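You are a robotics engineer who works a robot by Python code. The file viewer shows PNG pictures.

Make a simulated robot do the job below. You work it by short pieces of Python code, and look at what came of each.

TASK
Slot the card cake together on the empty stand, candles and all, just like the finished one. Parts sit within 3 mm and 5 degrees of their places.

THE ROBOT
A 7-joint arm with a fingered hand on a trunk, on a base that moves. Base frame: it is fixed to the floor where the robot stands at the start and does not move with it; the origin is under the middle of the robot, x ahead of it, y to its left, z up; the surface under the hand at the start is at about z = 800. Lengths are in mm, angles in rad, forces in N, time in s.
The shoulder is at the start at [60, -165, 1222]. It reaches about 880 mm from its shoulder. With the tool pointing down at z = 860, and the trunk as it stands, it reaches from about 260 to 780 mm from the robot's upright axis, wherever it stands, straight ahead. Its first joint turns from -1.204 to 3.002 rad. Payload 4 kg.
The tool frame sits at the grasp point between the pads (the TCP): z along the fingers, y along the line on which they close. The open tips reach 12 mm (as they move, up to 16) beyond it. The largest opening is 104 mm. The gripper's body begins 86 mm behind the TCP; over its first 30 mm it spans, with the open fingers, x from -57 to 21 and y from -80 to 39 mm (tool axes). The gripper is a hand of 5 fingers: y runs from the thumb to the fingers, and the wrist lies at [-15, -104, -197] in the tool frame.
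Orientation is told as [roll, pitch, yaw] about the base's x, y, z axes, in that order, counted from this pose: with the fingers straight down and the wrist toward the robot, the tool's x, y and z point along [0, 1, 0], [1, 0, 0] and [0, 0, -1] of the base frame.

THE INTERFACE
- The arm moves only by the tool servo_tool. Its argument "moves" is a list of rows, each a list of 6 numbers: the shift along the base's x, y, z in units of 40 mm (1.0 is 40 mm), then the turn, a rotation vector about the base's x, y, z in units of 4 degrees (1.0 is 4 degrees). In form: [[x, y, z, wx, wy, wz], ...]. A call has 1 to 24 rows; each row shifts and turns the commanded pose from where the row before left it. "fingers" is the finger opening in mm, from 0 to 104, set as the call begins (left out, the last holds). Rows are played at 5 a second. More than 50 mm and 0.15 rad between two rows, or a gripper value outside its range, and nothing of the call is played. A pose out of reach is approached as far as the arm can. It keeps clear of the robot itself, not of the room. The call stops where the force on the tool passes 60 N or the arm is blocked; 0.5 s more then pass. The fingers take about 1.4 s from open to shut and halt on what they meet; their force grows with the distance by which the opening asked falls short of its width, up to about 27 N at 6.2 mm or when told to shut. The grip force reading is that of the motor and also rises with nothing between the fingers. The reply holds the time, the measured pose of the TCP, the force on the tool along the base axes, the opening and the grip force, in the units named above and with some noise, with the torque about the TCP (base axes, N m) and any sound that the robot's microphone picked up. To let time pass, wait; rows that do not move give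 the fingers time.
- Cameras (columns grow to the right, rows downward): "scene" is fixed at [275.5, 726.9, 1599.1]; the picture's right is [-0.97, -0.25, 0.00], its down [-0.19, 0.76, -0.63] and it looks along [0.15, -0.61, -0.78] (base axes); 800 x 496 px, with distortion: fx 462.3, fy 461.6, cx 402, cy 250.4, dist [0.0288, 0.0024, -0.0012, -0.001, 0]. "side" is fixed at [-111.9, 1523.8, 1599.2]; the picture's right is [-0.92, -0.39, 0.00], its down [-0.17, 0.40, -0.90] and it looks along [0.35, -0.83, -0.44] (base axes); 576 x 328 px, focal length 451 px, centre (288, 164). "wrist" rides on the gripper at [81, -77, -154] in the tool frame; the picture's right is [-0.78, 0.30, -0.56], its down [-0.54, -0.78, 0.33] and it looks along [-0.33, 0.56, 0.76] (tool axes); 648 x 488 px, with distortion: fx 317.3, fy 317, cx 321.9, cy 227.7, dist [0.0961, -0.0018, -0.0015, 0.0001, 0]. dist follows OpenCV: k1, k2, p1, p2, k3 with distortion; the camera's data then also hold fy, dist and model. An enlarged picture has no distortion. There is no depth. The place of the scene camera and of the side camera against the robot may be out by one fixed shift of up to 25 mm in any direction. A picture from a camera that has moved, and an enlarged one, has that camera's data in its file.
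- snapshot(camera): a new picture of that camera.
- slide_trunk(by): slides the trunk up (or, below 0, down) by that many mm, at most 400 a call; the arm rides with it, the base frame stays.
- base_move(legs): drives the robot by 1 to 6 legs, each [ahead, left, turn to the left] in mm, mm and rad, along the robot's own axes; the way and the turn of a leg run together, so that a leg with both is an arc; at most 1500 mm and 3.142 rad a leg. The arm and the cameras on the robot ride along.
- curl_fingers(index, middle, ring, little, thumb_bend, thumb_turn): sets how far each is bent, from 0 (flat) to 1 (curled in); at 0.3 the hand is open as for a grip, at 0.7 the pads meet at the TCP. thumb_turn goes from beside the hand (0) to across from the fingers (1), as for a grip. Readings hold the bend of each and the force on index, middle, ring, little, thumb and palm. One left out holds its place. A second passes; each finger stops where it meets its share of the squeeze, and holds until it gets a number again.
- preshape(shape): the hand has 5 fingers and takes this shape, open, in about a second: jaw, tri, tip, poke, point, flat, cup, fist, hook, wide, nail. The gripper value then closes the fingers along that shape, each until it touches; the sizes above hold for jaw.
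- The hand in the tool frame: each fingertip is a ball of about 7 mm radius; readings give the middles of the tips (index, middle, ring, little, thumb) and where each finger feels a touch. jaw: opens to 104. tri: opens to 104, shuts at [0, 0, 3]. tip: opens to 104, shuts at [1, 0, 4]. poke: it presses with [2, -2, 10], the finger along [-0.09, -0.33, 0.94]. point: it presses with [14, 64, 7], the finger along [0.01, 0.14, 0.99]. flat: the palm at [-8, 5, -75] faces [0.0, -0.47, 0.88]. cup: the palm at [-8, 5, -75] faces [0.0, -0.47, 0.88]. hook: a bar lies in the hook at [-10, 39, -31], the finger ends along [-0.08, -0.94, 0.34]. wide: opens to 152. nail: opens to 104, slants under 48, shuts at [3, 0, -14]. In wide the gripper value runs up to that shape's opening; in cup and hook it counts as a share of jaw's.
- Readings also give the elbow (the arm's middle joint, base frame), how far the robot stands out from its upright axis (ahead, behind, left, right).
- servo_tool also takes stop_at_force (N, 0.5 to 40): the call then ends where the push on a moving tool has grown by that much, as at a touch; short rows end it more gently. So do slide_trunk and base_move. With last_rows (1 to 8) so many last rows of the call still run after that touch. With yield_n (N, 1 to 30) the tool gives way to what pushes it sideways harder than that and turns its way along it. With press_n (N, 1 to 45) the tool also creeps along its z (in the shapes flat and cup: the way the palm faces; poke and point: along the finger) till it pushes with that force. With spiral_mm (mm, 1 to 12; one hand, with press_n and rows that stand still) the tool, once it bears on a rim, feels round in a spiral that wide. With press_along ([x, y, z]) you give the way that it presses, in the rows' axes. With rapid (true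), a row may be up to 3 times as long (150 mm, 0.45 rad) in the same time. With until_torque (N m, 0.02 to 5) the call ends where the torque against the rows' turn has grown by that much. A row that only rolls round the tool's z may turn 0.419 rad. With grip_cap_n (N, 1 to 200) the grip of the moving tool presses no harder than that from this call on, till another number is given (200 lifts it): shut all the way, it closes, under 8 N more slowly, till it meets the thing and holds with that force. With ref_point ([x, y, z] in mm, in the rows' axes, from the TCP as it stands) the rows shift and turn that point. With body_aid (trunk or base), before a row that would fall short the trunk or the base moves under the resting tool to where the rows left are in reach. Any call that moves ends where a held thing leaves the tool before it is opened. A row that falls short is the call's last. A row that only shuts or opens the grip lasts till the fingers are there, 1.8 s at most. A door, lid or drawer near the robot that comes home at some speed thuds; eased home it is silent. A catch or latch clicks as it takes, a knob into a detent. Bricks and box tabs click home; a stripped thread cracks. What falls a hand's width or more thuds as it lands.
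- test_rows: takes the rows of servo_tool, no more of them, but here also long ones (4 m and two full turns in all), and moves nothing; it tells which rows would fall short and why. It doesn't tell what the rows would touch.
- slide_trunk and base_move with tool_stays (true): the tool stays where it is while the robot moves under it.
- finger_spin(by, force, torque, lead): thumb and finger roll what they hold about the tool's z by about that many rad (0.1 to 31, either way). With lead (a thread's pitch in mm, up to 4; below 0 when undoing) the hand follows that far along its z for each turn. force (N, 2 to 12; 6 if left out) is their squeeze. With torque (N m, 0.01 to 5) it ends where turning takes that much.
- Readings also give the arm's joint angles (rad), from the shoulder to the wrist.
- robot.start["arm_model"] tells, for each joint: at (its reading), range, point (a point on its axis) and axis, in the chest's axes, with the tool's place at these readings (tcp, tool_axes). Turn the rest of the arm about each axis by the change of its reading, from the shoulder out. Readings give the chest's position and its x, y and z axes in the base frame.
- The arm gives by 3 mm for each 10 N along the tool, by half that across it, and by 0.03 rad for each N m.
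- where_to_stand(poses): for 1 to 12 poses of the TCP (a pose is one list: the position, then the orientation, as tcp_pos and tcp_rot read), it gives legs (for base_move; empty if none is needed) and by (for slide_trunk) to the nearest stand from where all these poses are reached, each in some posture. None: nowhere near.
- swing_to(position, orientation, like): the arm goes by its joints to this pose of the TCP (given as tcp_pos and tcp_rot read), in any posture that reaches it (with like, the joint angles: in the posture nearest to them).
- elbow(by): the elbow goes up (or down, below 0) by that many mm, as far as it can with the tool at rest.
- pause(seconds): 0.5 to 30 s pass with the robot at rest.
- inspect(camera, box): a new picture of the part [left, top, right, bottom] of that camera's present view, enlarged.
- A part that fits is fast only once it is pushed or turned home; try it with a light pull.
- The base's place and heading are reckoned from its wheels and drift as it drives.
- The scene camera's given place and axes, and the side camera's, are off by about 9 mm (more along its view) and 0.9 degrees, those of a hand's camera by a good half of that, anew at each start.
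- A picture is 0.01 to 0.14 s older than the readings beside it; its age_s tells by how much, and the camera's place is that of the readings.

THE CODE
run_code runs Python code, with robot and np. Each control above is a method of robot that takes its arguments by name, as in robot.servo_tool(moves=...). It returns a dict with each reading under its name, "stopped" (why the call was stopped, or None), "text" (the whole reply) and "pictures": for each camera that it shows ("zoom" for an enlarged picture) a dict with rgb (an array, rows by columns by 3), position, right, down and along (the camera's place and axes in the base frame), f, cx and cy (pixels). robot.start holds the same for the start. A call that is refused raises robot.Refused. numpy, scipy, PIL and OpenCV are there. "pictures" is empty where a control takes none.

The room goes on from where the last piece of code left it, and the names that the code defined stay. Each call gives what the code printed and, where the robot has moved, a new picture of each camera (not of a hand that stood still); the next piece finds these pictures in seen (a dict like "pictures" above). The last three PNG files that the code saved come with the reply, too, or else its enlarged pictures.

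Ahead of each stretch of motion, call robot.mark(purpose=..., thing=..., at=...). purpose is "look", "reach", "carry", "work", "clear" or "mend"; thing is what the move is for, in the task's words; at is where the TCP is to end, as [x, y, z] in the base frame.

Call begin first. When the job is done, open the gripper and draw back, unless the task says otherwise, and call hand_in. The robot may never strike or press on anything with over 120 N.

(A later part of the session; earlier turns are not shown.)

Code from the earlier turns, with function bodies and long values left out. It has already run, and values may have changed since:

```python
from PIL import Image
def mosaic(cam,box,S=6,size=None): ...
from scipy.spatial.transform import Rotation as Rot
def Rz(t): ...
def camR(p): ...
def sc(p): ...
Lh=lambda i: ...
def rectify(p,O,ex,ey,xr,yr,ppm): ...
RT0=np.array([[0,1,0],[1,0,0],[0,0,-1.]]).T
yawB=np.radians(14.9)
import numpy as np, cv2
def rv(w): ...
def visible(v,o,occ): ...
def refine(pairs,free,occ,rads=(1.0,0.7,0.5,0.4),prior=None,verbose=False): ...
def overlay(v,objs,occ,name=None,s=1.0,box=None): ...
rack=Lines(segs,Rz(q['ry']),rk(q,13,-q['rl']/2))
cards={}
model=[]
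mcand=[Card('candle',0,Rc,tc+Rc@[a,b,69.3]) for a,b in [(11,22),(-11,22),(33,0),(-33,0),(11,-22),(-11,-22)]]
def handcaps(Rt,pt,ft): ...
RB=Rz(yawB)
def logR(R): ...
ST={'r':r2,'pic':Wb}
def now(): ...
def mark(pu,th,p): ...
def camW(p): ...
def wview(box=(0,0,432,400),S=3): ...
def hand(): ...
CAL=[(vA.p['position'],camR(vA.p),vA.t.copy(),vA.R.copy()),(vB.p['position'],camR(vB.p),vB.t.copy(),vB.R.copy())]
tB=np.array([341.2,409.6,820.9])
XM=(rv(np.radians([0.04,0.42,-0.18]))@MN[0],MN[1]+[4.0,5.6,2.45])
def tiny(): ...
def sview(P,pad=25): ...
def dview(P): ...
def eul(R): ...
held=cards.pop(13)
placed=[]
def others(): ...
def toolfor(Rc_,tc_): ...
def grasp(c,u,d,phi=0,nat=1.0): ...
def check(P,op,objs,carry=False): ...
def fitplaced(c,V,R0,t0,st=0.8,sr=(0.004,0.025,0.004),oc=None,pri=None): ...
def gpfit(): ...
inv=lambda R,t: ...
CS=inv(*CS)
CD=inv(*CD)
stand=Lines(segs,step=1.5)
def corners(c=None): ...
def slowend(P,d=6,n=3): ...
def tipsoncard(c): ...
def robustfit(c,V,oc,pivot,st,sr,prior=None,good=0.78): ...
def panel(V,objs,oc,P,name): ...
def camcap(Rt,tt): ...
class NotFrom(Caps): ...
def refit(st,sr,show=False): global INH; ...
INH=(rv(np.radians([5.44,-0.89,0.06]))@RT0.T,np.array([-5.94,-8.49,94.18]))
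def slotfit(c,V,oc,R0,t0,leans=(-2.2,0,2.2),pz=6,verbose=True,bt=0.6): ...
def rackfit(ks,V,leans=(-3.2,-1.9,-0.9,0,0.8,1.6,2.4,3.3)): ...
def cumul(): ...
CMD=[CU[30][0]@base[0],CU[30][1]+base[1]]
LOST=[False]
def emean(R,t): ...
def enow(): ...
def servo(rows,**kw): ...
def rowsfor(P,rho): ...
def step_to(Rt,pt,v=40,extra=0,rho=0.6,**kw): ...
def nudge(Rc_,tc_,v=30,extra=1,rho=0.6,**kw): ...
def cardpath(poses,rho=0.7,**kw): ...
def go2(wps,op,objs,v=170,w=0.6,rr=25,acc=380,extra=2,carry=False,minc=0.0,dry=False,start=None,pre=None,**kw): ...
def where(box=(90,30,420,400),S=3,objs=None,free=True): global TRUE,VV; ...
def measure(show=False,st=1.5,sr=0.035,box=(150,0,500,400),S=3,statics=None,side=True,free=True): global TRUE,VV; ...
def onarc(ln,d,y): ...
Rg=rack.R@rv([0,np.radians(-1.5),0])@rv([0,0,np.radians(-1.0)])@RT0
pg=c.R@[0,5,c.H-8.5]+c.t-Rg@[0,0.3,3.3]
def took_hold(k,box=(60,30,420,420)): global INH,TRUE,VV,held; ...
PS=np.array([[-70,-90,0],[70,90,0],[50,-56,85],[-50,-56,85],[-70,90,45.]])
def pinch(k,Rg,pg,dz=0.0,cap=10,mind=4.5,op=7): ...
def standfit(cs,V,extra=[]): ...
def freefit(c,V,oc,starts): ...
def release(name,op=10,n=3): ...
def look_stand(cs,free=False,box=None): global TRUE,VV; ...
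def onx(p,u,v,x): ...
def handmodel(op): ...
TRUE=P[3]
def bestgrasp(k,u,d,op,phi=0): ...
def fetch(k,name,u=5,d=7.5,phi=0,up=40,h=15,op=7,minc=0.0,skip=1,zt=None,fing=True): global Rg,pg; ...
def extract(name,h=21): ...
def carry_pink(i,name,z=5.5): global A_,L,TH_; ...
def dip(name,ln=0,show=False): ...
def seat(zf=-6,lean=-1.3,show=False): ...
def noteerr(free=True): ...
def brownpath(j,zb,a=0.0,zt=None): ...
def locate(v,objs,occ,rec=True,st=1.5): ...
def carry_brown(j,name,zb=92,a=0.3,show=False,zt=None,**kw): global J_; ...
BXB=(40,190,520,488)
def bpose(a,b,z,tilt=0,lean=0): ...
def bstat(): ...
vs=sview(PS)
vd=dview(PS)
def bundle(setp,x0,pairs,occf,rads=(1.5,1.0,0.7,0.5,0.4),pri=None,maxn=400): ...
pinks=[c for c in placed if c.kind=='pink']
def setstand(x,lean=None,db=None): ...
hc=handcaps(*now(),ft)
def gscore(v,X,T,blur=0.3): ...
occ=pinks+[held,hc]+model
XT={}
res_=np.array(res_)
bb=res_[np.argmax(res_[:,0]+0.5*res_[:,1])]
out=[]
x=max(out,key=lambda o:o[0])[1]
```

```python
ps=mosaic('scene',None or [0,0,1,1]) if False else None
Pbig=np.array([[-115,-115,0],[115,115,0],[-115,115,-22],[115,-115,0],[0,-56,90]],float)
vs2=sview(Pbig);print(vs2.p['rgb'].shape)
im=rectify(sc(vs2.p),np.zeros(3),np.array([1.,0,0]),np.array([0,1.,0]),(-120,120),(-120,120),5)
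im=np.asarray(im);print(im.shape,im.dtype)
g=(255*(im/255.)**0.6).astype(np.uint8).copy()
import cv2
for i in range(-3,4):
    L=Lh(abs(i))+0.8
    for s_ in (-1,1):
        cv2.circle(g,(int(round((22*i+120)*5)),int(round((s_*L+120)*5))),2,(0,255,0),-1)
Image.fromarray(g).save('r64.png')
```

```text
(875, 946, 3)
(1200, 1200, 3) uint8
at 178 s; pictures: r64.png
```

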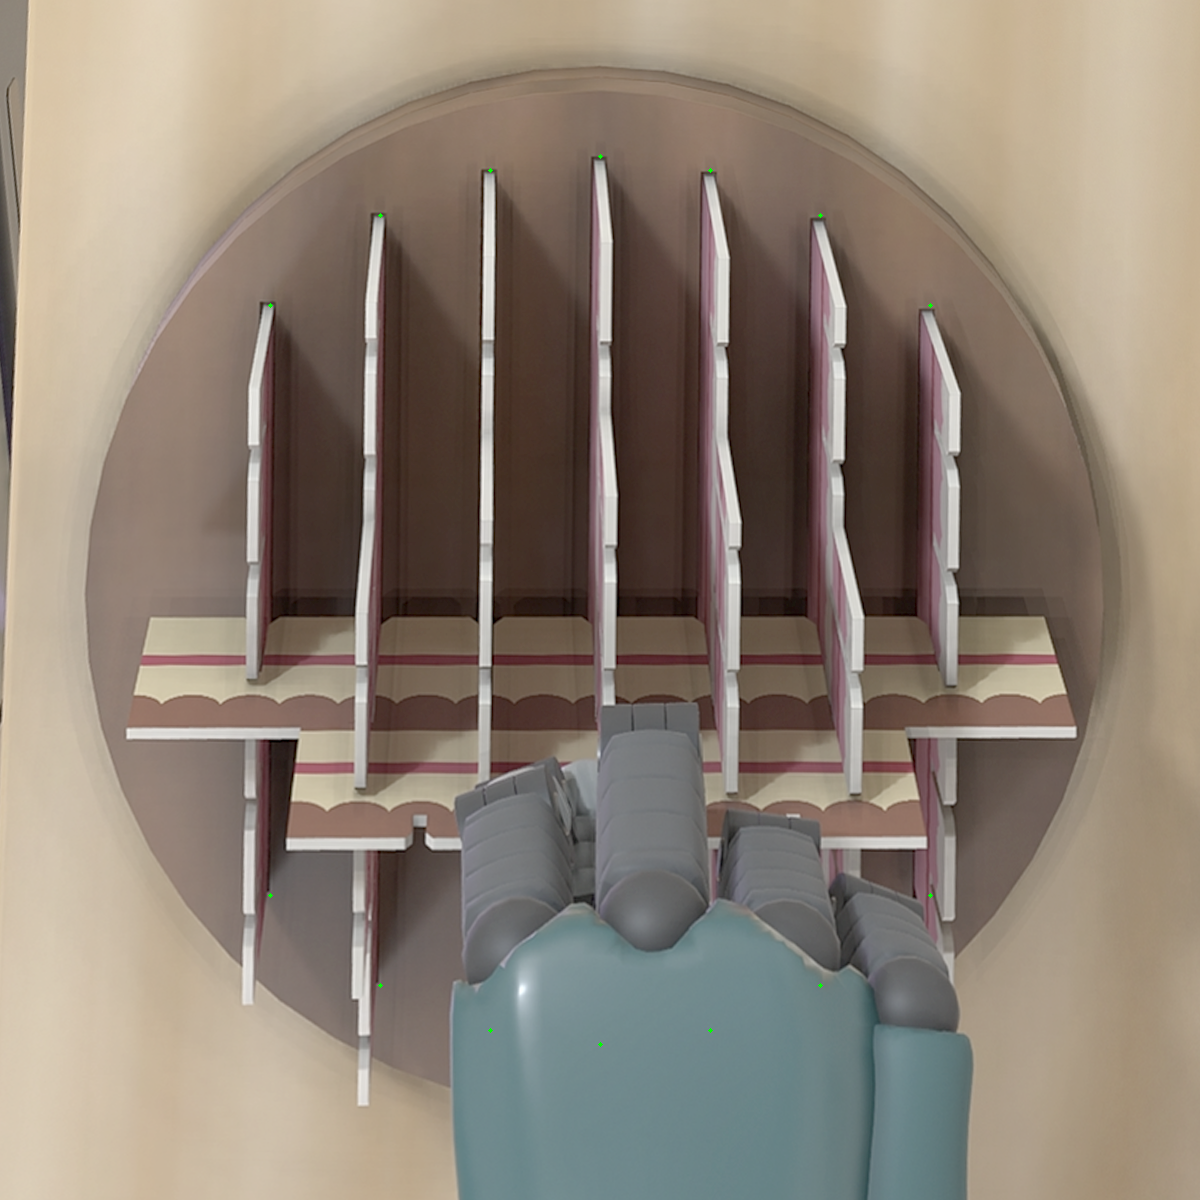

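```python
vw=wview(BXB,3);R0w,t0w=vw.R.copy(),vw.t.copy()
setstand([-1.15,-0.1,-0.6],lean=[1.5]*7)
x,f,g,s=bundle(lambda x:setstand(x,lean=x[3:10],db=x[10:17]),np.r_[-1.15,-0.1,-0.6,[1.5]*7,[0]*7],[(v,o) for v in (vs,vd) for o in [stand]+pinks],lambda:pinks+[held,hc]+model,rads=(0.8,0.6,0.5,0.4,0.4),maxn=150,pri=np.r_[1,1,1,[1]*7,[0.4]*7])
print(x,f,[c.pos for c in pinks]);XS=x
held.R=Rz(np.radians(89.4));best=[]
for z in np.arange(6,24,1.):
    held.t=np.array([0,0,z]);sc_=0
    for v in (vs,vd):
        m=visible(v,held,pinks+[hc]);sc_+=gscore(v,held.X[m]@held.R.T+held.t,held.T[m]@held.R.T)
    best.append((sc_,z))
print(sorted(best)[::-1][:4]);held.t=np.array([0,0,max(best)[1]])
print(robustfit(held,[vs,vd],pinks+[hc],held.t+[0,0,40],1.0,[0.01,0.02,0.005])[:2],held.t,np.degrees(Rot.from_matrix(held.R).as_euler('xyz')))
locate(vw,[stand]+model+placed,others()+[held,hand()],rec=False)
print(robustfit(held,[vw,vs,vd],pinks+[hc],held.t+[0,0,40],0.6,[0.01,0.02,0.005])[:2],held.t,np.degrees(Rot.from_matrix(held.R).as_euler('xyz')))
Image.fromarray(overlay(vw,[stand]+pinks+[held]+model,others()+[held,hand()],None,1)).save('w64.png')
```

```text
[-1.17 -0.82 -0.61  1.8   1.92  1.92  1.88  1.86  1.88  1.81  0.16  0.2  -0.39 -0.25 -0.13 -0.02  0.05] 0.6411889596602972 [-3, 3, 2, 1, 0, -1, -2]
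[(np.float64(1.1561212116276516), np.float64(13.0)), (np.float64(1.0789789543363728), np.float64(14.0)), (np.float64(1.0711577976946007), np.float64(12.0)), (np.float64(1.0398690259326788), np.float64(11.0))]
(0.8142664872139973, [(300, 352, 0.052), (305, 391, 0.179)]) [-0.3   0.82 12.27] [ 1.58 -2.38 89.32]
cam shift [-1.14  4.37 -0.67] [-0.91 -0.24 -0.07] inl 0.72 2105 sig [0.1  0.17 0.11]
(0.7424892703862661, [(90, 189, 0.138), (299, 352, 0.077), (303, 391, 0.177)]) [-0.3   0.8  12.31] [ 1.49 -2.18 89.39]
at 178 s; pictures: w64.png
```

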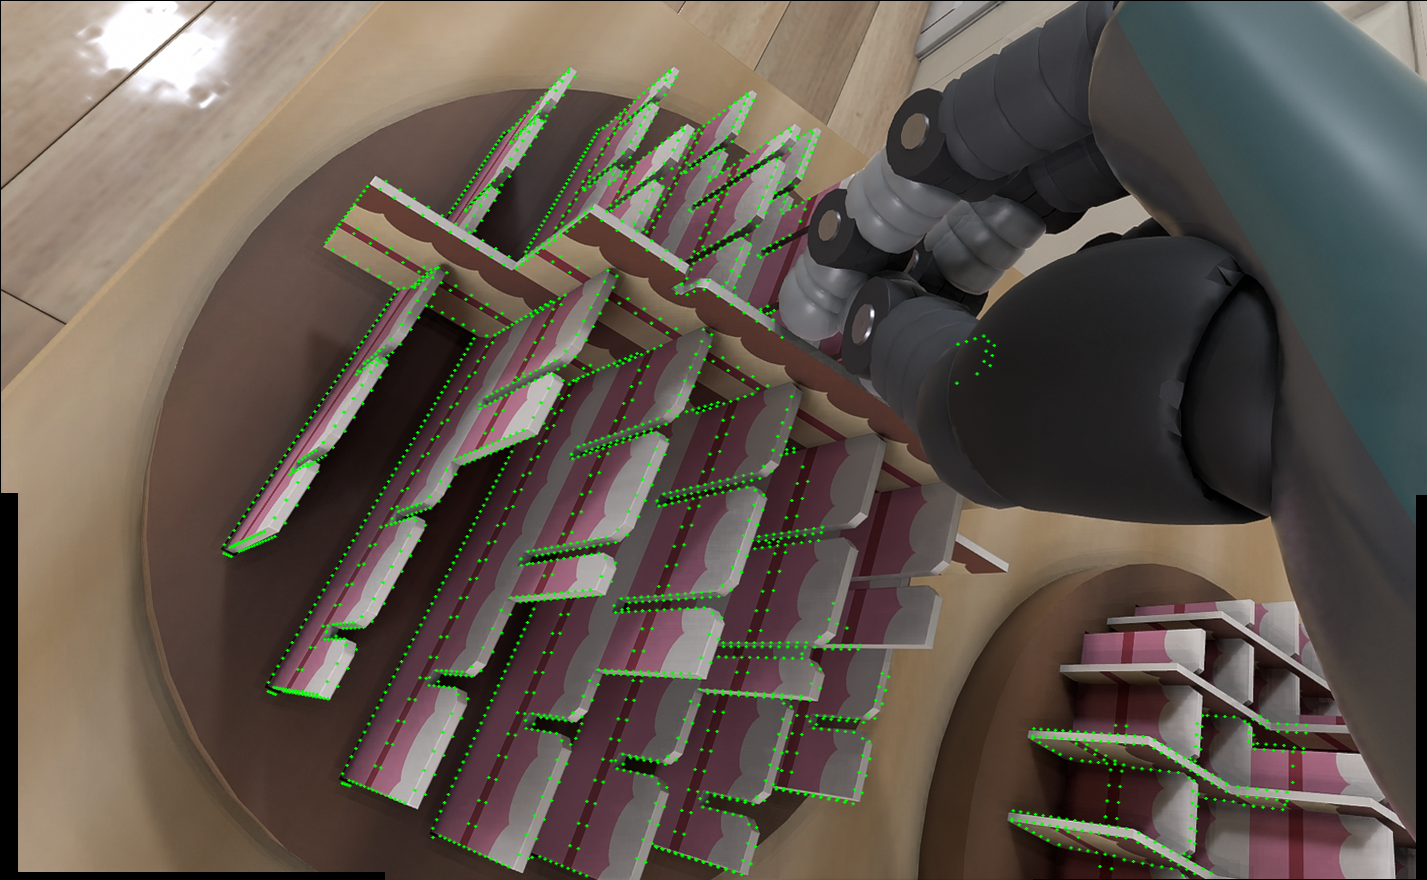

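```python
Rw1,tw1=vw.R.copy(),vw.t.copy();Rh,th=held.R.copy(),held.t.copy()
def setall(x):
    setstand(x,lean=x[3:10],db=x[10:17])
    for n,c in enumerate(pinks):
        c.R=c.R@rv([np.radians(x[29+n]),0,0]);c.t=c.t+[0,0,x[36+n]]
    vw.R=rv(np.radians(x[20:23]))@Rw1;vw.t=tw1+x[17:20]
    held.R=rv(np.radians(x[26:29]))@Rh;held.t=th+x[23:26]
x0=np.r_[XS,np.zeros(12+14)]
prs=[(v,o) for v in (vw,vs,vd) for o in [stand]+pinks+[held]]+[(vw,o) for o in model]
x,f,g,s=bundle(setall,x0,prs,lambda:pinks+[held,hand()]+model,rads=(0.8,0.6,0.5,0.4,0.4),maxn=150,pri=np.r_[1,1,1,[1]*7,[0.4]*7,[2]*3,[1]*3,[1]*3,[1]*3,[0.5]*7,[0.5]*7])
print(f);print('stand',x[:3],s[:3]);print('lean',x[3:10]);print('db',x[10:17]);print('tilt',x[29:36]);print('dz',x[36:43]);print('cam',x[17:23])
print(held.t,np.degrees(Rot.from_matrix(held.R).as_euler('xyz')))
Rt=vw.R@XM[0].T;tt=vw.t-Rt@XM[1];print(tt,eul(Rt@RT0.T),now()[1]);print(np.array(ST['r']['fingertips'])[[0,1,4]]@Rt.T+tt, held.R@[0,0,85]+held.t, ST['r']['finger forces'])
XS2=x;tiny()
```

```text
0.7594601108700891
stand [-1.17 -0.43 -0.59] [0.04 0.15 0.03]
lean [1.82 1.85 1.99 1.97 1.95 1.91 1.85]
db [ 0.17  0.24 -0.39 -0.22 -0.18 -0.1  -0.09]
tilt [0.09 0.19 0.54 0.62 0.61 0.64 0.59]
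dz [-0.07  0.04  0.48  0.56  0.51  0.47  0.2 ]
cam [ 0.38 -2.74 -0.33  0.68  0.08  0.05]
[-0.29  0.69 12.04] [ 1.48 -2.36 89.4 ]
[ -1.03   1.18 104.8 ] [ 4.76 -3.84 91.75] [ -1.18  -0.34 106.45]
[[-10.31   8.93 101.63]
 [  8.2    5.88 101.72]
 [ -2.99  -0.38 103.57]] [ 1.87 -2.84 96.93] [1.8, 2.6, 0.0, 0.1, 4.6, 0.0]
at 178 s; pictures: t0.png
```

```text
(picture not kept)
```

```python
def allobjs():
    o={}
    for x in [stand,rack,held]+model+mcand+placed+list(cards.values())+list(globals().get('cands',{}).values())+globals().get('EXTRA',[]): o[id(x)]=x
    return list(o.values())
SHIFTS=[]
def recentre():
    global RB,tB,yawB,CS,CD,TRUE
    Rs,ts=stand.R.copy(),stand.t.copy();f=lambda R,t:(Rs.T@R,Rs.T@(np.array(t)-ts));SHIFTS.append((Rs,ts))
    for o in allobjs(): o.R,o.t=f(o.R,o.t)
    tB=RB@ts+tB;RB=RB@Rs;yawB=np.arctan2(RB[1,0],RB[0,0]);CS=f(*CS);CD=f(*CD);TRUE=f(*TRUE);CMD[0],CMD[1]=f(CMD[0],CMD[1])
    for n,(pos,Rc_,t,R) in enumerate(CAL): R2,t2=f(R,t);CAL[n]=(pos,Rc_,t2,R2)
    gpfit()
print(type(CS),CS[0].shape,CS[1],np.degrees(yawB),eul(RB))
TRUE=(Rt,tt);CAL.append((vw.p['position'],camR(vw.p),vw.t.copy(),vw.R.copy()))
recentre();LOST[0]=True;noteerr(False)
print(np.degrees(yawB),tB,TRUE[1],held.t,stand.t)
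held.pos=0;placed.append(held);held.zmin=1.0
mark('clear','brown card',TRUE[1]+[0,0,4])
r=servo(rowsfor([TRUE,(TRUE[0],TRUE[1]+[0,0.3,2.2]),(TRUE[0],TRUE[1]+[0,0.3,4])],1.0)+[[0]*6]*1);print(r['fingertips'],r['finger forces'])
```

```text
<class 'tuple'> (3, 3) [  6.22 314.03 770.5 ] 14.900000000000002 [ 0.   0.  14.9]
n [-1.32  2.59 -5.43 -0.69 -0.38 -0.44] 1.0
14.309912601516908 [340.18 408.89 820.9 ] [  0.12   1.61 104.8 ] [ 0.87  1.12 12.04] [0. 0. 0.]
tcpW [  0.15   1.53 109.28] rot [ 4.97 -3.84 92.19] F [-0.24  0.27  0.  ] T [ 0.04 -0.   -0.01] w 0.1 gf 9.6 stop None t 179.1
[[8.7, 2.3, 1.6], [-8.9, -1.5, 0.8], [-25.1, -4.2, -66.1], [-37.2, -5.4, -70.0], [0.8, 7.6, -2.0]] [0.0, 0.1, 0.1, 0.0, 0.0, 0.0]
at 179 s; pictures: scene, wrist, side
```

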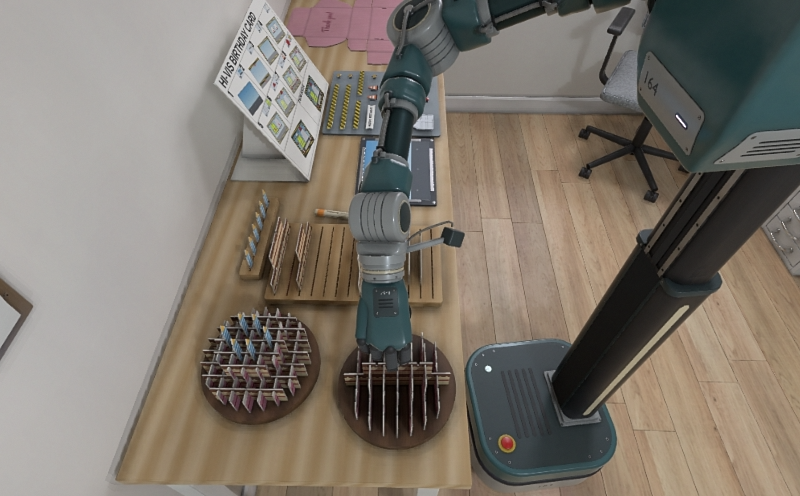

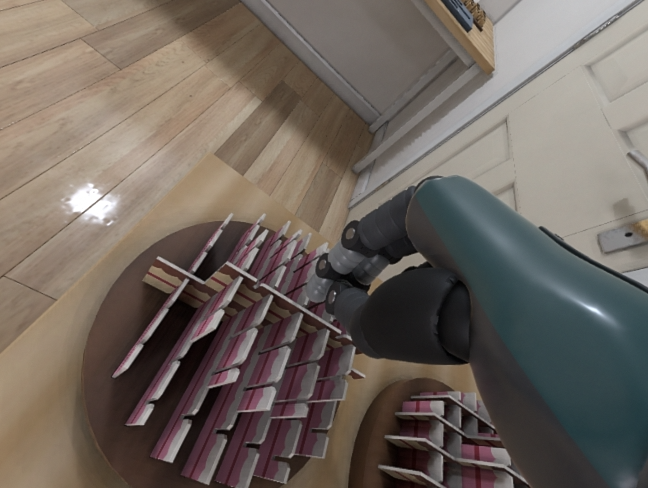

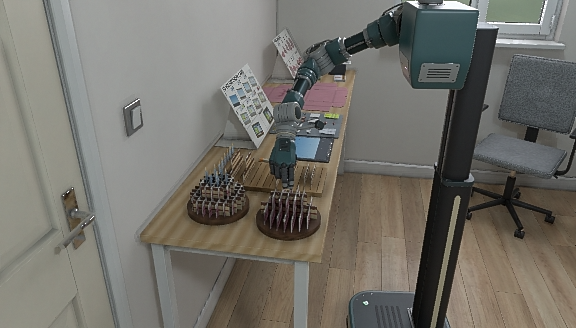

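```python
def nominal(c):
    if c.kind=='pink': return np.eye(3),np.array([22*c.pos,0,-10.5])
    if c.kind=='brown': return Rz(np.pi/2),np.array([0,22*c.pos,-0.5])
    return np.eye(3),np.array([*c.pos,68.9])
def report(cs=None):
    for c in cs or placed:
        R,t=nominal(c);Rr=stand.R.T@c.R;tr=stand.R.T@(c.t-stand.t)
        print(c.kind,c.pos,'d',np.round(tr-t,1),'rot',np.round(np.degrees(logR(Rr@R.T)),1))
def zscan(c,V,oc,zs):
    R,t=nominal(c);best=[]
    for z in zs:
        c.R=R;c.t=t+[0,0,z];s=0
        for v in V:
            m=visible(v,c,oc)
            if m.sum()>10: s+=gscore(v,c.X[m]@c.R.T+c.t,c.T[m]@c.R.T,0.45)*getattr(v,'wt',1)
        best.append((round(float(s),2),z))
    best.sort(reverse=True);c.t=t+[0,0,best[0][1]];print('z',best[:3])
def survey(box=BXB,free=False,fresh=True,scan=None,withheld=False,show=False,rep=True,rads=(1.0,0.7,0.5,0.4),mv=True):
    """joint fit of wrist camera, stand and every placed card (and the held one)"""
    global TRUE,VV,INH
    if fresh:
        VV=[wview(box,3),sview(PS),dview(PS)];VV[2].wt=0.5
    vw=VV[0];hd=[held] if withheld else []
    if withheld: R,t=now();held.R=R@INH[0];held.t=R@INH[1]+t
    ocf=lambda:placed+hd+model+mcand+[handcaps(vw.R@XM[0].T,vw.t-vw.R@XM[0].T@XM[1],ST['r']['fingertips'])]
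    if scan is not None: zscan(scan[0],VV[1:],ocf(),scan[1])
    locate(vw,[stand]+model+placed,ocf(),rec=False)
    if withheld:
        Rt=vw.R@XM[0].T;tt=vw.t-Rt@XM[1];held.R=Rt@INH[0];held.t=Rt@INH[1]+tt;print('held',robustfit(held,VV,ocf(),tt,1.2,0.02)[0])
    ob=placed+hd
    for rad in rads:
        pri={c:(np.ones(3)*0.6,np.ones(3)*0.012) for c in ob};pri[stand]=(np.array([0.6,0.6,0.01]),np.array([1e-4,1e-4,0.01]))
        s,sg=refine([(v,o) for v in VV for o in [stand]+ob]+[(vw,o) for o in model],[vw]+ob+([stand] if mv else []),ocf(),rads=(rad,),prior=pri)
    print('survey',round(sum(a[0] for a in s)/sum(a[1] for a in s),2),'stand',stand.t,eul(stand.R))
    Rt=vw.R@XM[0].T;TRUE=(Rt,vw.t-Rt@XM[1]);CAL.append((vw.p['position'],camR(vw.p),vw.t.copy(),vw.R.copy()));gpfit();noteerr(free)
    if withheld: INH=(Rt.T@held.R,Rt.T@(held.t-TRUE[1]));print('card',held.t,np.degrees(Rot.from_matrix(held.R).as_euler('xyz')),'in hand',INH[1],eul(INH[0]@RT0))
    print('true',TRUE[1],eul(TRUE[0]@RT0.T))
    if rep: report()
    if show: panel(VV,ob,ocf(),np.vstack([PS]+[np.vstack(o.lines()) for o in hd]),'sv%d.png'%len(CAL))
    else: tiny()
import time
t_=time.time();survey(scan=(held,np.arange(0,14,1.)),show=True);print(time.time()-t_)
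```

```text
z [(1.29, np.float64(0.0)), (1.23, np.float64(1.0)), (1.09, np.float64(2.0))]
cam shift [11.57 -6.02  4.78] [1.22 2.52 0.3 ] inl 0.47 2394 sig [0.15 0.2  0.13]
survey 0.56 stand [ 0.36 -0.3   0.  ] [0. 0. 0.]
n [ 4.77 -1.43  2.24  0.78  2.55  0.  ] 0.0
true [  4.91   0.49 111.04] [ 7.44 -2.47 92.18]
pink -3 d [-0.5  1.2  0.3] rot [-0.2  1.9 -0.1]
pink 3 d [-1.   0.8 -1.5] rot [ 0.6  2.4 -0.2]
pink 2 d [-1.1  0.4  0.4] rot [ 0.5  1.9 -0.3]
pink 1 d [-1.   0.4  1.2] rot [ 0.5  1.7 -0.2]
pink 0 d [-1.2  0.5  1.9] rot [ 0.6  2.2 -0. ]
pink -1 d [-0.5  0.2 -0.7] rot [-0.2  2.  -0.2]
pink -2 d [-0.7  0.3  0.7] rot [-0.1  2.1 -0.2]
brown 0 d [-1.   0.4  0.3] rot [0.1 0.  0.2]
41.23576045036316
at 179 s; pictures: sv72.png
```

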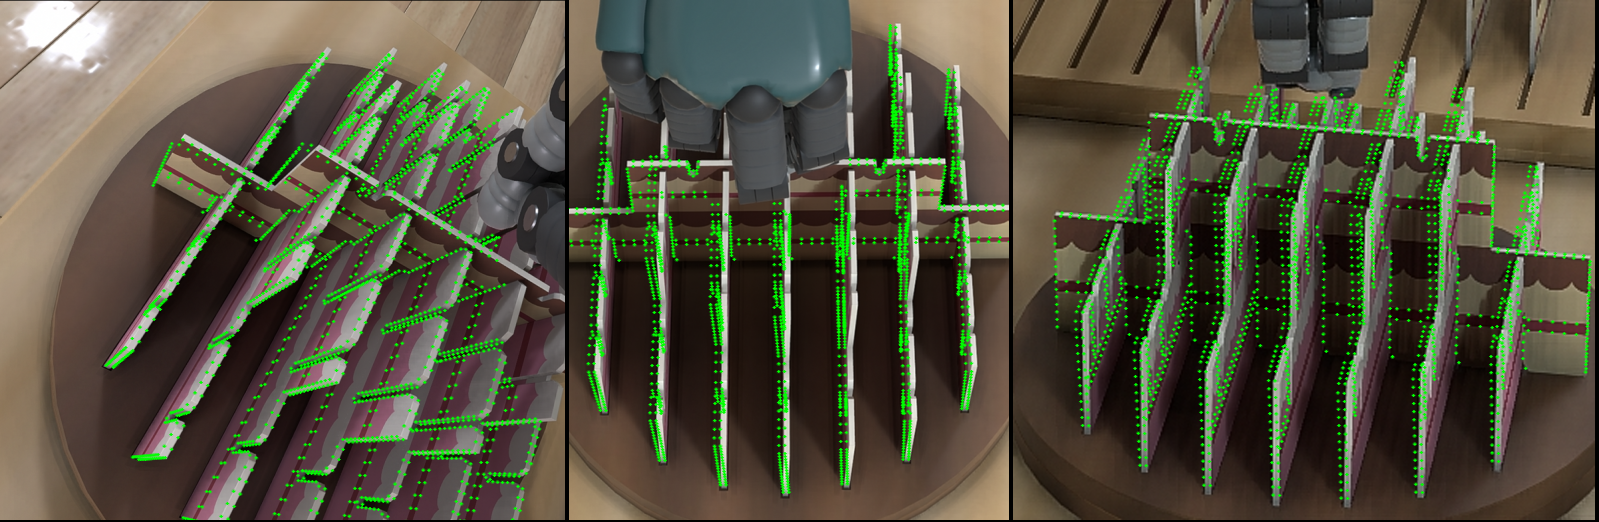

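```python
CAL.pop();gpfit()
def resetstand():
    for c in placed: R,t=nominal(c);c.R=stand.R@R;c.t=stand.R@t+stand.t
stand.R,stand.t=np.eye(3),np.zeros(3);resetstand();VV[0].R,VV[0].t=camW(VV[0].p)
t_=time.time();survey(fresh=False,show=True);print(time.time()-t_)
```

```text
cam shift [ 2.02 -1.27  1.03] [0.23 0.32 0.19] inl 0.66 2599 sig [0.1  0.16 0.12]
survey 0.8 stand [0.22 0.57 0.  ] [ 0.   0.  -0.1]
n [ 0.2  -0.43  0.74  0.18  0.1  -0.03] 0.0
true [  0.33   1.48 109.54] [ 5.01 -3.89 92.3 ]
pink -3 d [-0.4 -0.4  0.4] rot [ 0.2 -0.2  0. ]
pink 3 d [-0.5 -0.2  0.2] rot [ 0.1 -0.2  0.1]
pink 2 d [-0.4 -0.6  0.1] rot [-0.1 -0.6  0. ]
pink 1 d [-0.4 -0.7  0.3] rot [-0.1 -0.7  0. ]
pink 0 d [-0.5 -0.6  0.3] rot [-0.  -0.3  0. ]
pink -1 d [-0.4 -0.7  0.3] rot [-0.1 -0.8  0. ]
pink -2 d [-0.4 -0.5  0.3] rot [ 0.1 -0.4  0. ]
brown 0 d [-0.9 -0.5  0.3] rot [0.1 0.1 0.3]
8.846335411071777
at 179 s; pictures: sv72.png
```

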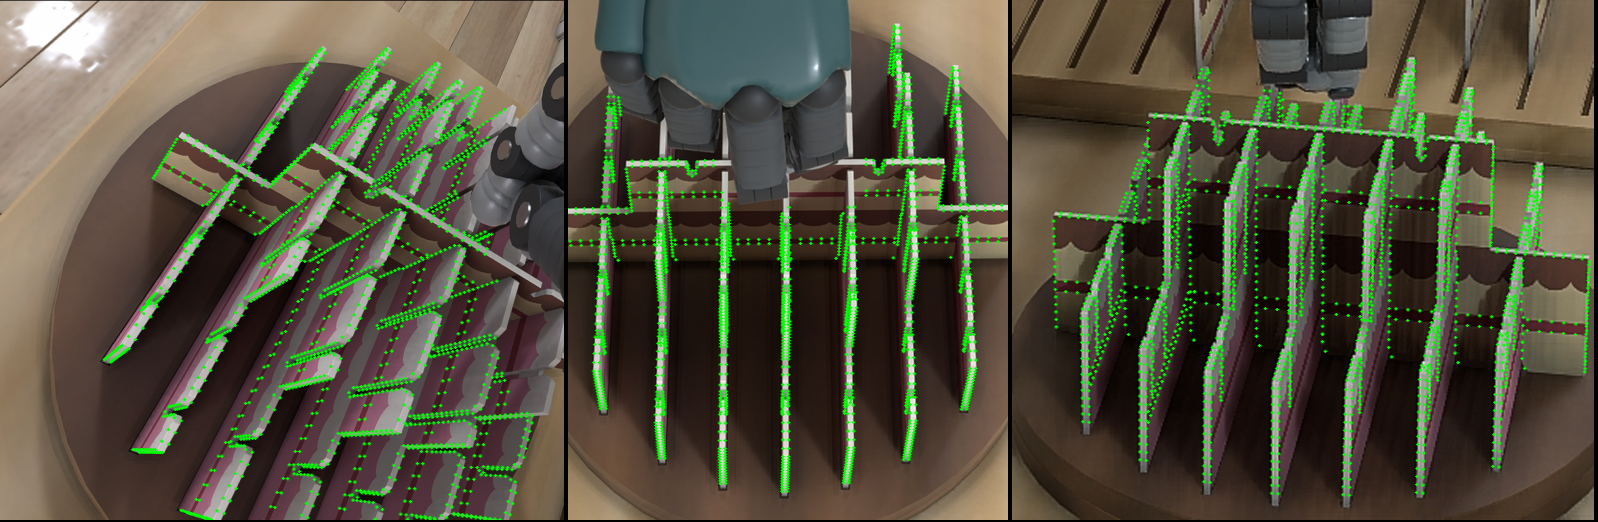

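```python
stand.R,stand.t=np.eye(3),np.zeros(3)
for k,c in cards.items(): print(k,c.kind,c.i,c.t,eul(c.R))
fetch(7,'brown card',u=0,d=8,zt=121,skip=0)
```

```text
0 brown 1 [ 237.46 -275.26  -14.99] [ 0.02  1.7  -1.59]
2 brown 2 [ 189.56 -273.95  -14.94] [ 0.02  1.65 -1.58]
7 brown 1 [  69.57 -270.59  -14.82] [ 0.02  1.68 -1.61]
9 brown 2 [  21.56 -269.34  -14.86] [-0.    2.08 -1.61]
11 brown 3 [ -26.36 -267.95  -14.78] [-0.1   0.13 -1.63]
12 brown 3 [ -50.23 -267.37  -14.77] [-0.07 -0.05 -1.57]
grasp [  71.14 -270.63   65.3 ] y 0.4 (14.4, 'th2', ('brown', 2, [22.0, -269.0]))
rows 20 clear (3.7, 'mid3', ('brown', 1, [70.0, -271.0]), [71.0, -271.0, 80.0]) aim [  71.14 -270.63   80.3 ] [-0.15 -5.19 -1.05]
tcpW [  71.1  -272.29   81.83] rot [ 0.32 -5.59 -1.03] F [0.32 0.85 0.  ] T [-0.01  0.02 -0.01] w 5.7 gf 0.1 stop None t 183.6
cam shift [0.47 0.02 0.36] [-0.02  0.04  0.05] inl 0.71 1508 sig [0.11 0.18 0.16]
true [  71.55 -272.26   82.17] [ 0.3  -5.55 -0.98]
n [ 0.39 -1.63  1.88  0.44 -0.37  0.09] 0.5
err [ 0.4  -1.63  1.87] [ 0.44 -0.37  0.09] [ 10.   10.1 -10.9]
brown 1 fit 0.82 t [ 0.06 -0.06 -0.05] rot [ 0.01  1.58 -0.04] top 2.41
grasp [  71.21 -270.64   65.28] y 0.4 (14.3, 'th2', ('brown', 2, [22.0, -269.0]))
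at 184 s; pictures: scene, wrist, side, t0.png
```

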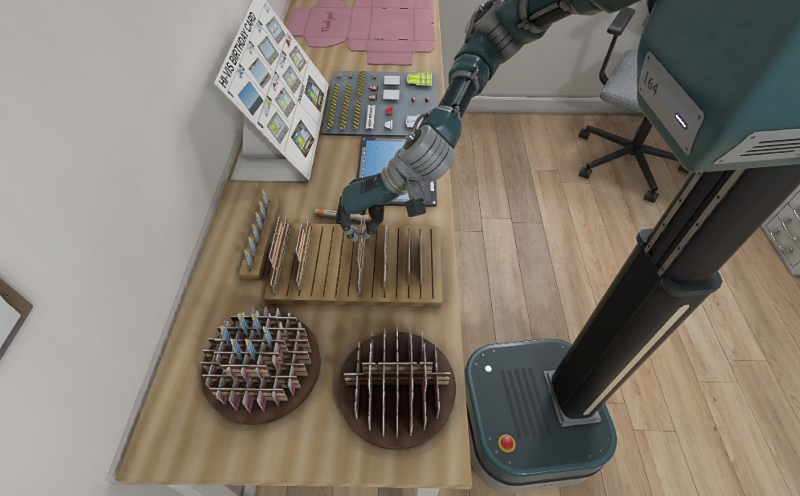

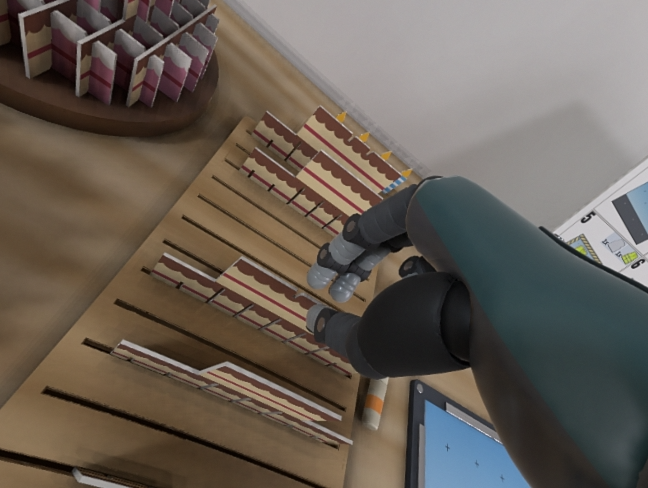

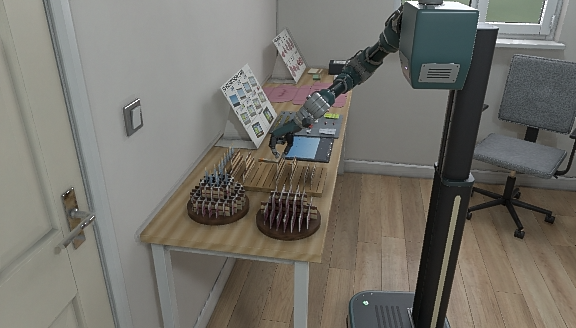

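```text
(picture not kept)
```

```python
ok=pinch(7,Rg,pg);print(ok)
```

```text
step [ -0.33   1.62 -16.88] [-0.44  0.37 -0.09]
tcpW [  70.89 -271.95   64.64] rot [-0.21 -5.44 -1.52] F [-0.07  0.12  0.  ] T [ 0.   -0.02 -0.01] w 5.7 gf 0.0 stop None t 184.8
cam shift [-0.03 -0.13  0.08] [ 0.02 -0.01  0.06] inl 0.71 1453 sig [0.08 0.16 0.14]
true [  70.99 -271.95   64.72] [-0.19 -5.46 -1.46]
n [-0.11 -1.8   0.    0.11 -0.38 -0.38] 0.0
err [-0.22 -1.31 -0.57] tips [  6.39   6.9   -7.86   6.45 -10.01  -8.03  -7.56  -1.34  -8.99] clear (13.7, 'th2', ('brown', 2, [22.0, -269.0]))
tcpW [  70.9  -271.9    64.52] rot [-0.22 -5.42 -1.58] F [-0.34 -0.53 -0.1 ] T [-0.03  0.02 -0.06] w 0.0 gf 10.5 stop None t 186.3
[[10.4, 6.1, 3.2], [-9.0, 6.0, 3.0]] [-0.4, -5.9, 3.1] [6.5, 3.5, 0.1, 0.0, 10.0, 0.0]
cam shift [-0.24 -0.01  0.1 ] [-0.01 -0.03  0.05] inl 0.64 1219 sig [0.12 0.23 0.18]
n [-0.29 -1.72 -0.04  0.07 -0.37 -0.45] 0.0
0.85 true [  70.81 -271.86   64.68] card [  69.52 -270.62  -14.17] [ 0.12  1.17 -1.46] in hand [ 1.43 -8.81 78.37] [ 6.63  0.26 -0.06]
tips [ 7.05  7.11 -8.64  7.05 -9.79 -8.77 -6.93 -1.08 -9.63]
True
at 186 s; pictures: scene, wrist, side, t1.png, t0.png
```

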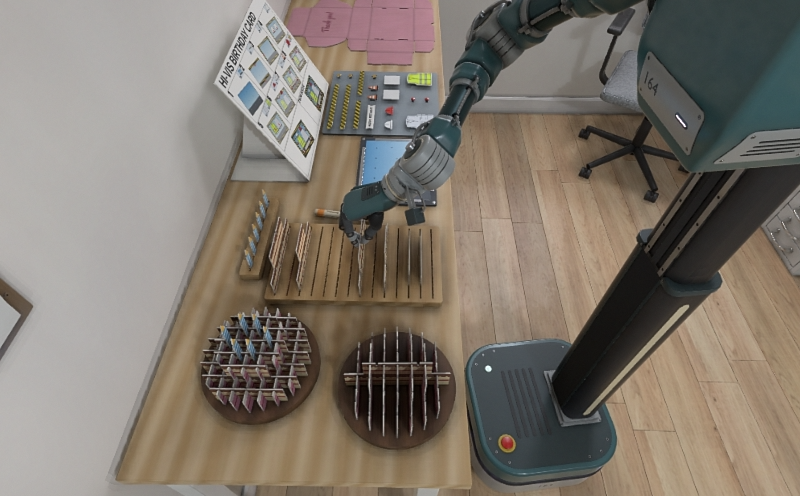

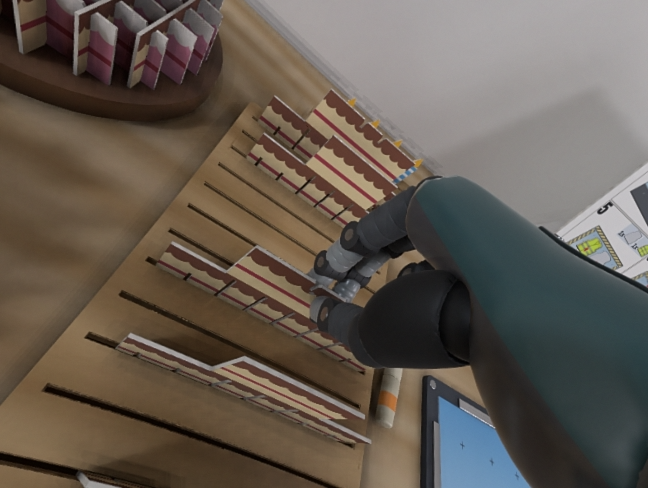

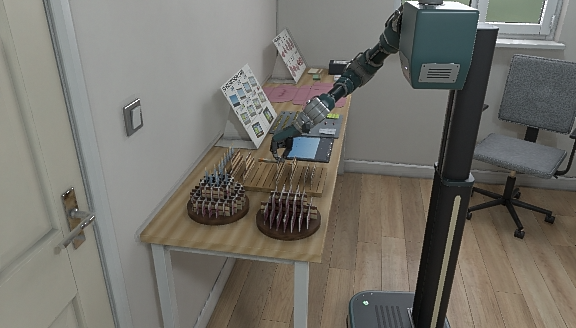

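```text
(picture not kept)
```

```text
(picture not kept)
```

```python
ok=extract('brown card');print(ok)
if ok: carry_brown(-1,'brown card',zb=93,a=-0.5,zt=TRUE[1][2]+100)
```

```text
tcpW [  70.41 -270.85   85.77] rot [-0.17 -5.44 -1.45] F [ 0.41 -0.41 -0.5 ] T [0.   0.01 0.01] w 0.0 gf 10.3 stop None t 187.9
[5.1, 4.4, 0.0, 0.1, 9.4, 0.0]
cam shift [0.47 0.54 0.08] [-0.06 -0.04 -0.05] inl 0.62 1381 sig [0.13 0.25 0.18]
n [ 1.16 -0.39  0.28  0.07 -0.41 -0.42] 0.33
fit 0.77 [(317, 394, 0.043), (251, 342, 0.127)] sig [0.05 0.08 0.13]
card [  70.45 -266.3     7.67] [2.58 0.   2.97] in hand [ 4.43 -8.05 77.9 ] [ 5.58  2.95 -4.34] true [  70.9  -270.53   86.  ]
[  8.13   6.76  -9.54   6.83 -10.08  -8.93  -6.46  -0.35  -9.94]
True
rows 20 clear (9.1, 'card', ('pink', 1, [-22.0, -0.0]), [0.0, -22.0, 171.0]) aim [  0.21 -21.77 171.44] [ 2.05 -6.63 85.56]
tcpW [ -0.64 -21.15 170.84] rot [ 2.19 -7.12 85.59] F [-0.61  0.05 -0.1 ] T [0.01 0.01 0.  ] w 0.0 gf 9.8 stop None t 192.6
[5.1, 4.2, 0.0, 0.0, 9.4, 0.0] []
cam shift [0.75 0.63 0.3 ] [-0.04  0.11 -0.06] inl 0.85 2644 sig [0.11 0.17 0.13]
n [-0.28  1.05 -0.54  0.36 -0.13 -0.01] 0.25
fit 0.86 [(327, 384, 0.053), (428, 482, 0.051), (480, 577, 0.157)] sig [0.03 0.04 0.05]
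card [  1.88 -19.5   91.96] [-1.92 -0.95 88.59] in hand [ 2.06 -6.97 78.64] [ 4.98  1.1  -3.  ] true [ -0.07 -20.72 170.9 ]
corners [ 87.01 -21.64  94.81] [-83.25 -17.36  89.11] L 85.21
[ 7.73  7.03 -8.85  6.85 -9.85 -8.76 -6.69 -0.42 -9.33]
at 193 s; pictures: scene, wrist, side, t1.png, t0.png
```

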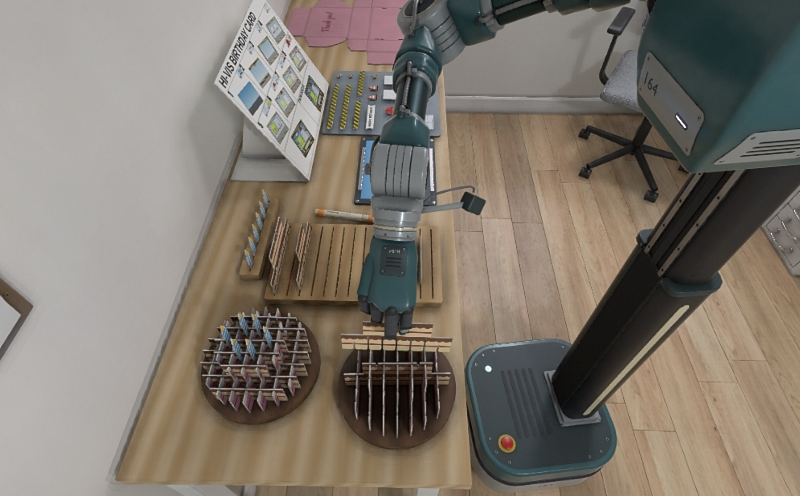

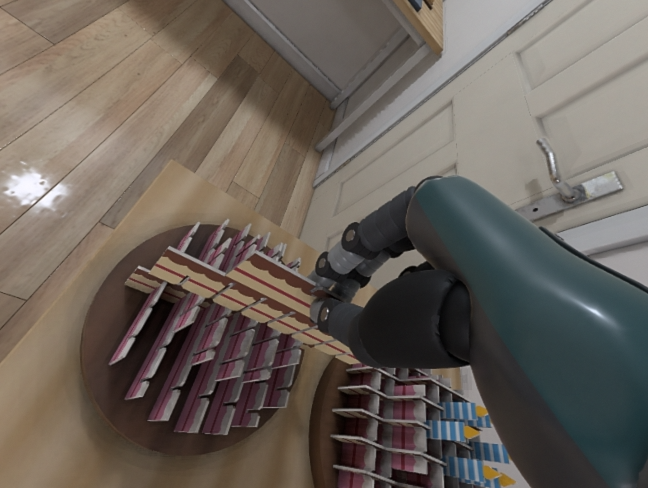

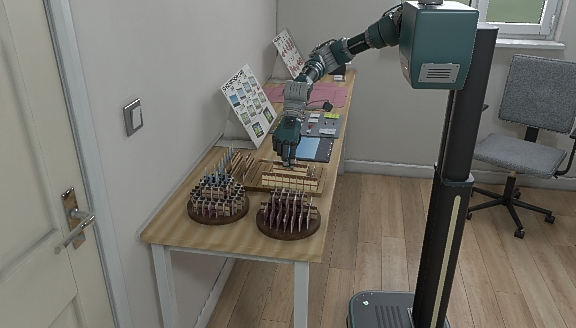

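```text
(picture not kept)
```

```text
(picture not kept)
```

```python
def bmeas(show=False,free=True):
    f=measure(box=BXB,st=0.8,sr=0.015,show=show,statics=[stand]+model+placed,free=free);bstat();return f
r=nudge(*bpose(-0.7,-22,86.5),v=30,extra=1,rho=0.8);bmeas()
```

```text
step [ 0.09 -1.24 -5.43] [-0.93  1.93  1.43]
tcpW [  0.66 -22.01 165.56] rot [ 2.74 -4.46 86.84] F [ 0.53 -0.75  0.  ] T [-0.   -0.04 -0.05] w 0.0 gf 9.9 stop None t 193.7
cam shift [-0.76 -0.18  0.41] [-0.09  0.06 -0.04] inl 0.86 2680 sig [0.11 0.17 0.12]
n [-0.39  0.1  -0.04 -0.24 -0.01 -0.15] 0.2
fit 0.84 [(309, 384, 0.06), (426, 470, 0.05), (468, 577, 0.161)] sig [0.03 0.04 0.05]
card [ -0.97 -23.1   86.69] [ 0.03  0.44 89.86] in hand [ 2.03 -6.92 78.74] [ 4.96  1.07 -3.  ] true [ -0.19 -22.49 165.75]
corners [ 84.23 -23.31  86.64] [-86.18 -22.89  86.73] L 85.21
[5.1, 4.2, 0.0, 0.0, 9.4, 0.1] [ 7.7   7.02 -8.75  6.81 -9.86 -8.67 -6.72 -0.43 -9.24] (70.1, 'th3')
at 194 s; pictures: scene, wrist, side, t1.png
```

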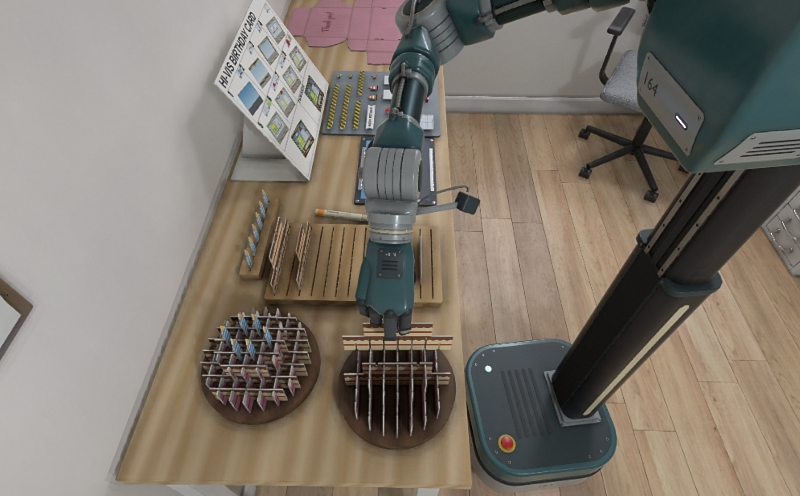

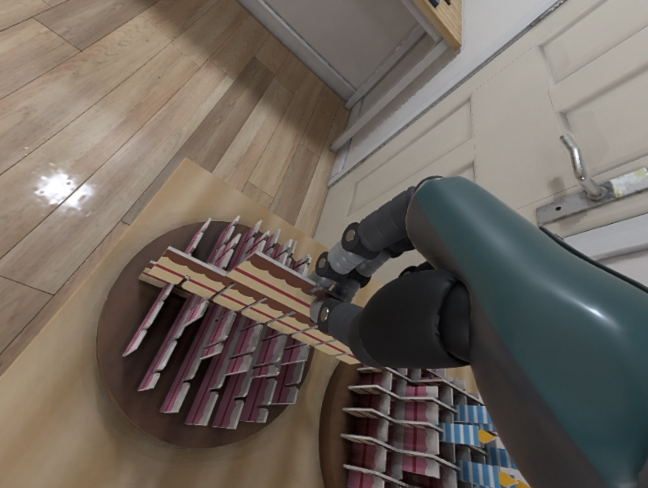

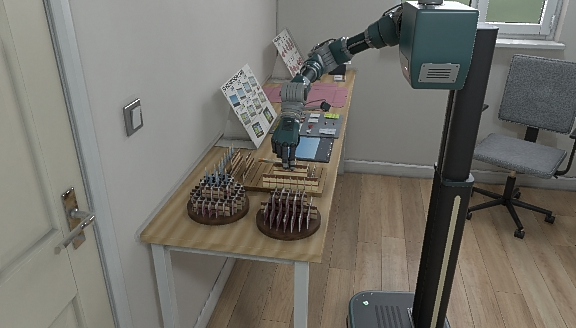

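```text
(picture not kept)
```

```python
mark('carry','brown card',toolfor(*bpose(-0.6,-22,20))[1])
r=cardpath([bpose(-0.8,-22.2,85)]+[bpose(-0.7,-22,z) for z in (82,78,73,68,63,58,53,48.5,46.5)],rho=0.8,stop_at_force=3);bmeas(free=False)
```

```text
total [  0.23   0.5  -40.19] [ 0.44 -0.03  0.14]
tcpW [ -0.18 -24.52 125.63] rot [ 3.19 -4.73 87.37] F [-0.97  1.07 -1.2 ] T [0.   0.   0.01] w 0.0 gf 10.1 stop None t 196.0
cam shift [-1.4   1.09 -1.14] [ 0.01 -0.32 -0.11] inl 0.82 2239 sig [0.12 0.17 0.12]
n [-0.9  -1.53 -0.58 -0.04 -0.27  0.24] 0.0
fit 0.71 [(162, 264, 0.07), (299, 391, 0.1), (243, 334, 0.195)] sig [0.05 0.05 0.07]
card [ -0.42 -21.14  45.91] [-0.22 -1.8  90.15] in hand [ 1.57 -4.61 78.99] [ 3.28  1.14 -2.8 ] true [ -0.62 -23.59 125.01]
corners [ 84.78 -20.92  46.24] [-85.63 -21.36  45.58] L 85.21
[5.3, 4.2, 0.0, 0.0, 9.3, 0.1] [ 7.61  7.67 -8.91  6.79 -9.21 -8.79 -6.79  0.17 -8.96] (29.3, 'th3')
at 196 s; pictures: scene, wrist, side, t0.png
```

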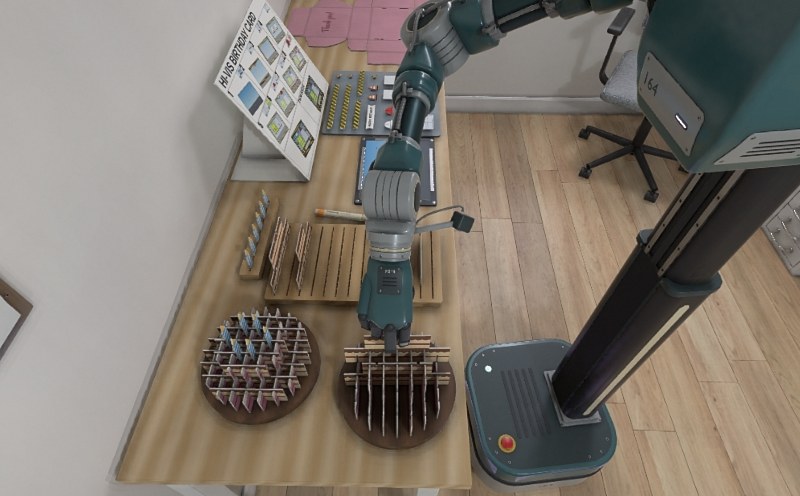

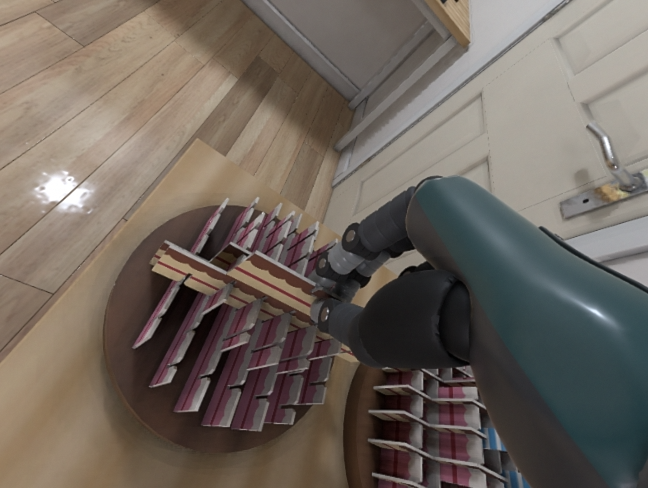

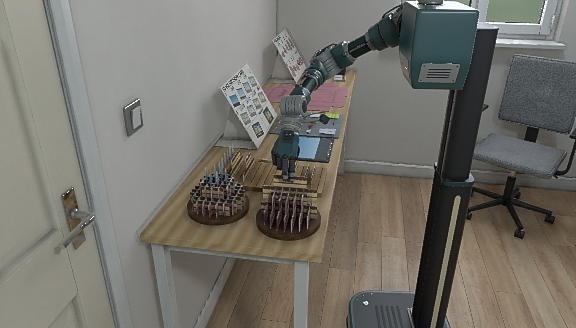

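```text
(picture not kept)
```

```python
R_,t_=TRUE;Rn=rv(np.radians([0,0.25,-0.15]))@R_
P=[TRUE]+[(Rn,np.array([-0.4+0.3*min(1,n/2),t_[1]+1.7*min(1,(n+1)/2),t_[2]-d])) for n,d in enumerate((1.5,4,7,10,13.5,17,19))]
r=servo(rowsfor(P,0.9),stop_at_force=3);bmeas(free=False)
```

```text
tcpW [  0.78 -20.64 116.14] rot [ 3.2  -4.94 86.77] F [ 0.66  0.55 -0.3 ] T [ 0.01 -0.    0.04] w 0.0 gf 10.4 stop stopped in row 6: the force on the tool changed by as much as was asked; the commanded pose now lies on the row's line, as far along as the tool got t 197.7
cam shift [ 2.73 -0.8   0.13] [0.04 0.41 0.19] inl 0.59 2306 sig [0.14 0.2  0.15]
n [ 1.49 -0.54  9.13  0.15  0.14  0.06] 1.0
fit 0.4 [(79, 255, 0.081), (128, 321, 0.136), (139, 296, 0.264)] sig [0.09 0.12 0.1 ]
card [ -1.86 -20.69  35.37] [ 0.08  0.43 89.55] in hand [ 4.86 -7.22 79.93] [ 5.68  0.74 -2.54] true [  2.2  -21.05 115.66]
corners [ 83.34 -21.36  35.25] [-87.07 -20.02  35.48] L 85.21
[4.0, 3.2, 0.0, 0.0, 7.2, 0.0] [  6.72   3.87  -7.38   5.99 -13.01  -7.4   -7.62  -3.7   -8.08] (20.0, 'th3')
at 198 s; pictures: scene, wrist, side
```

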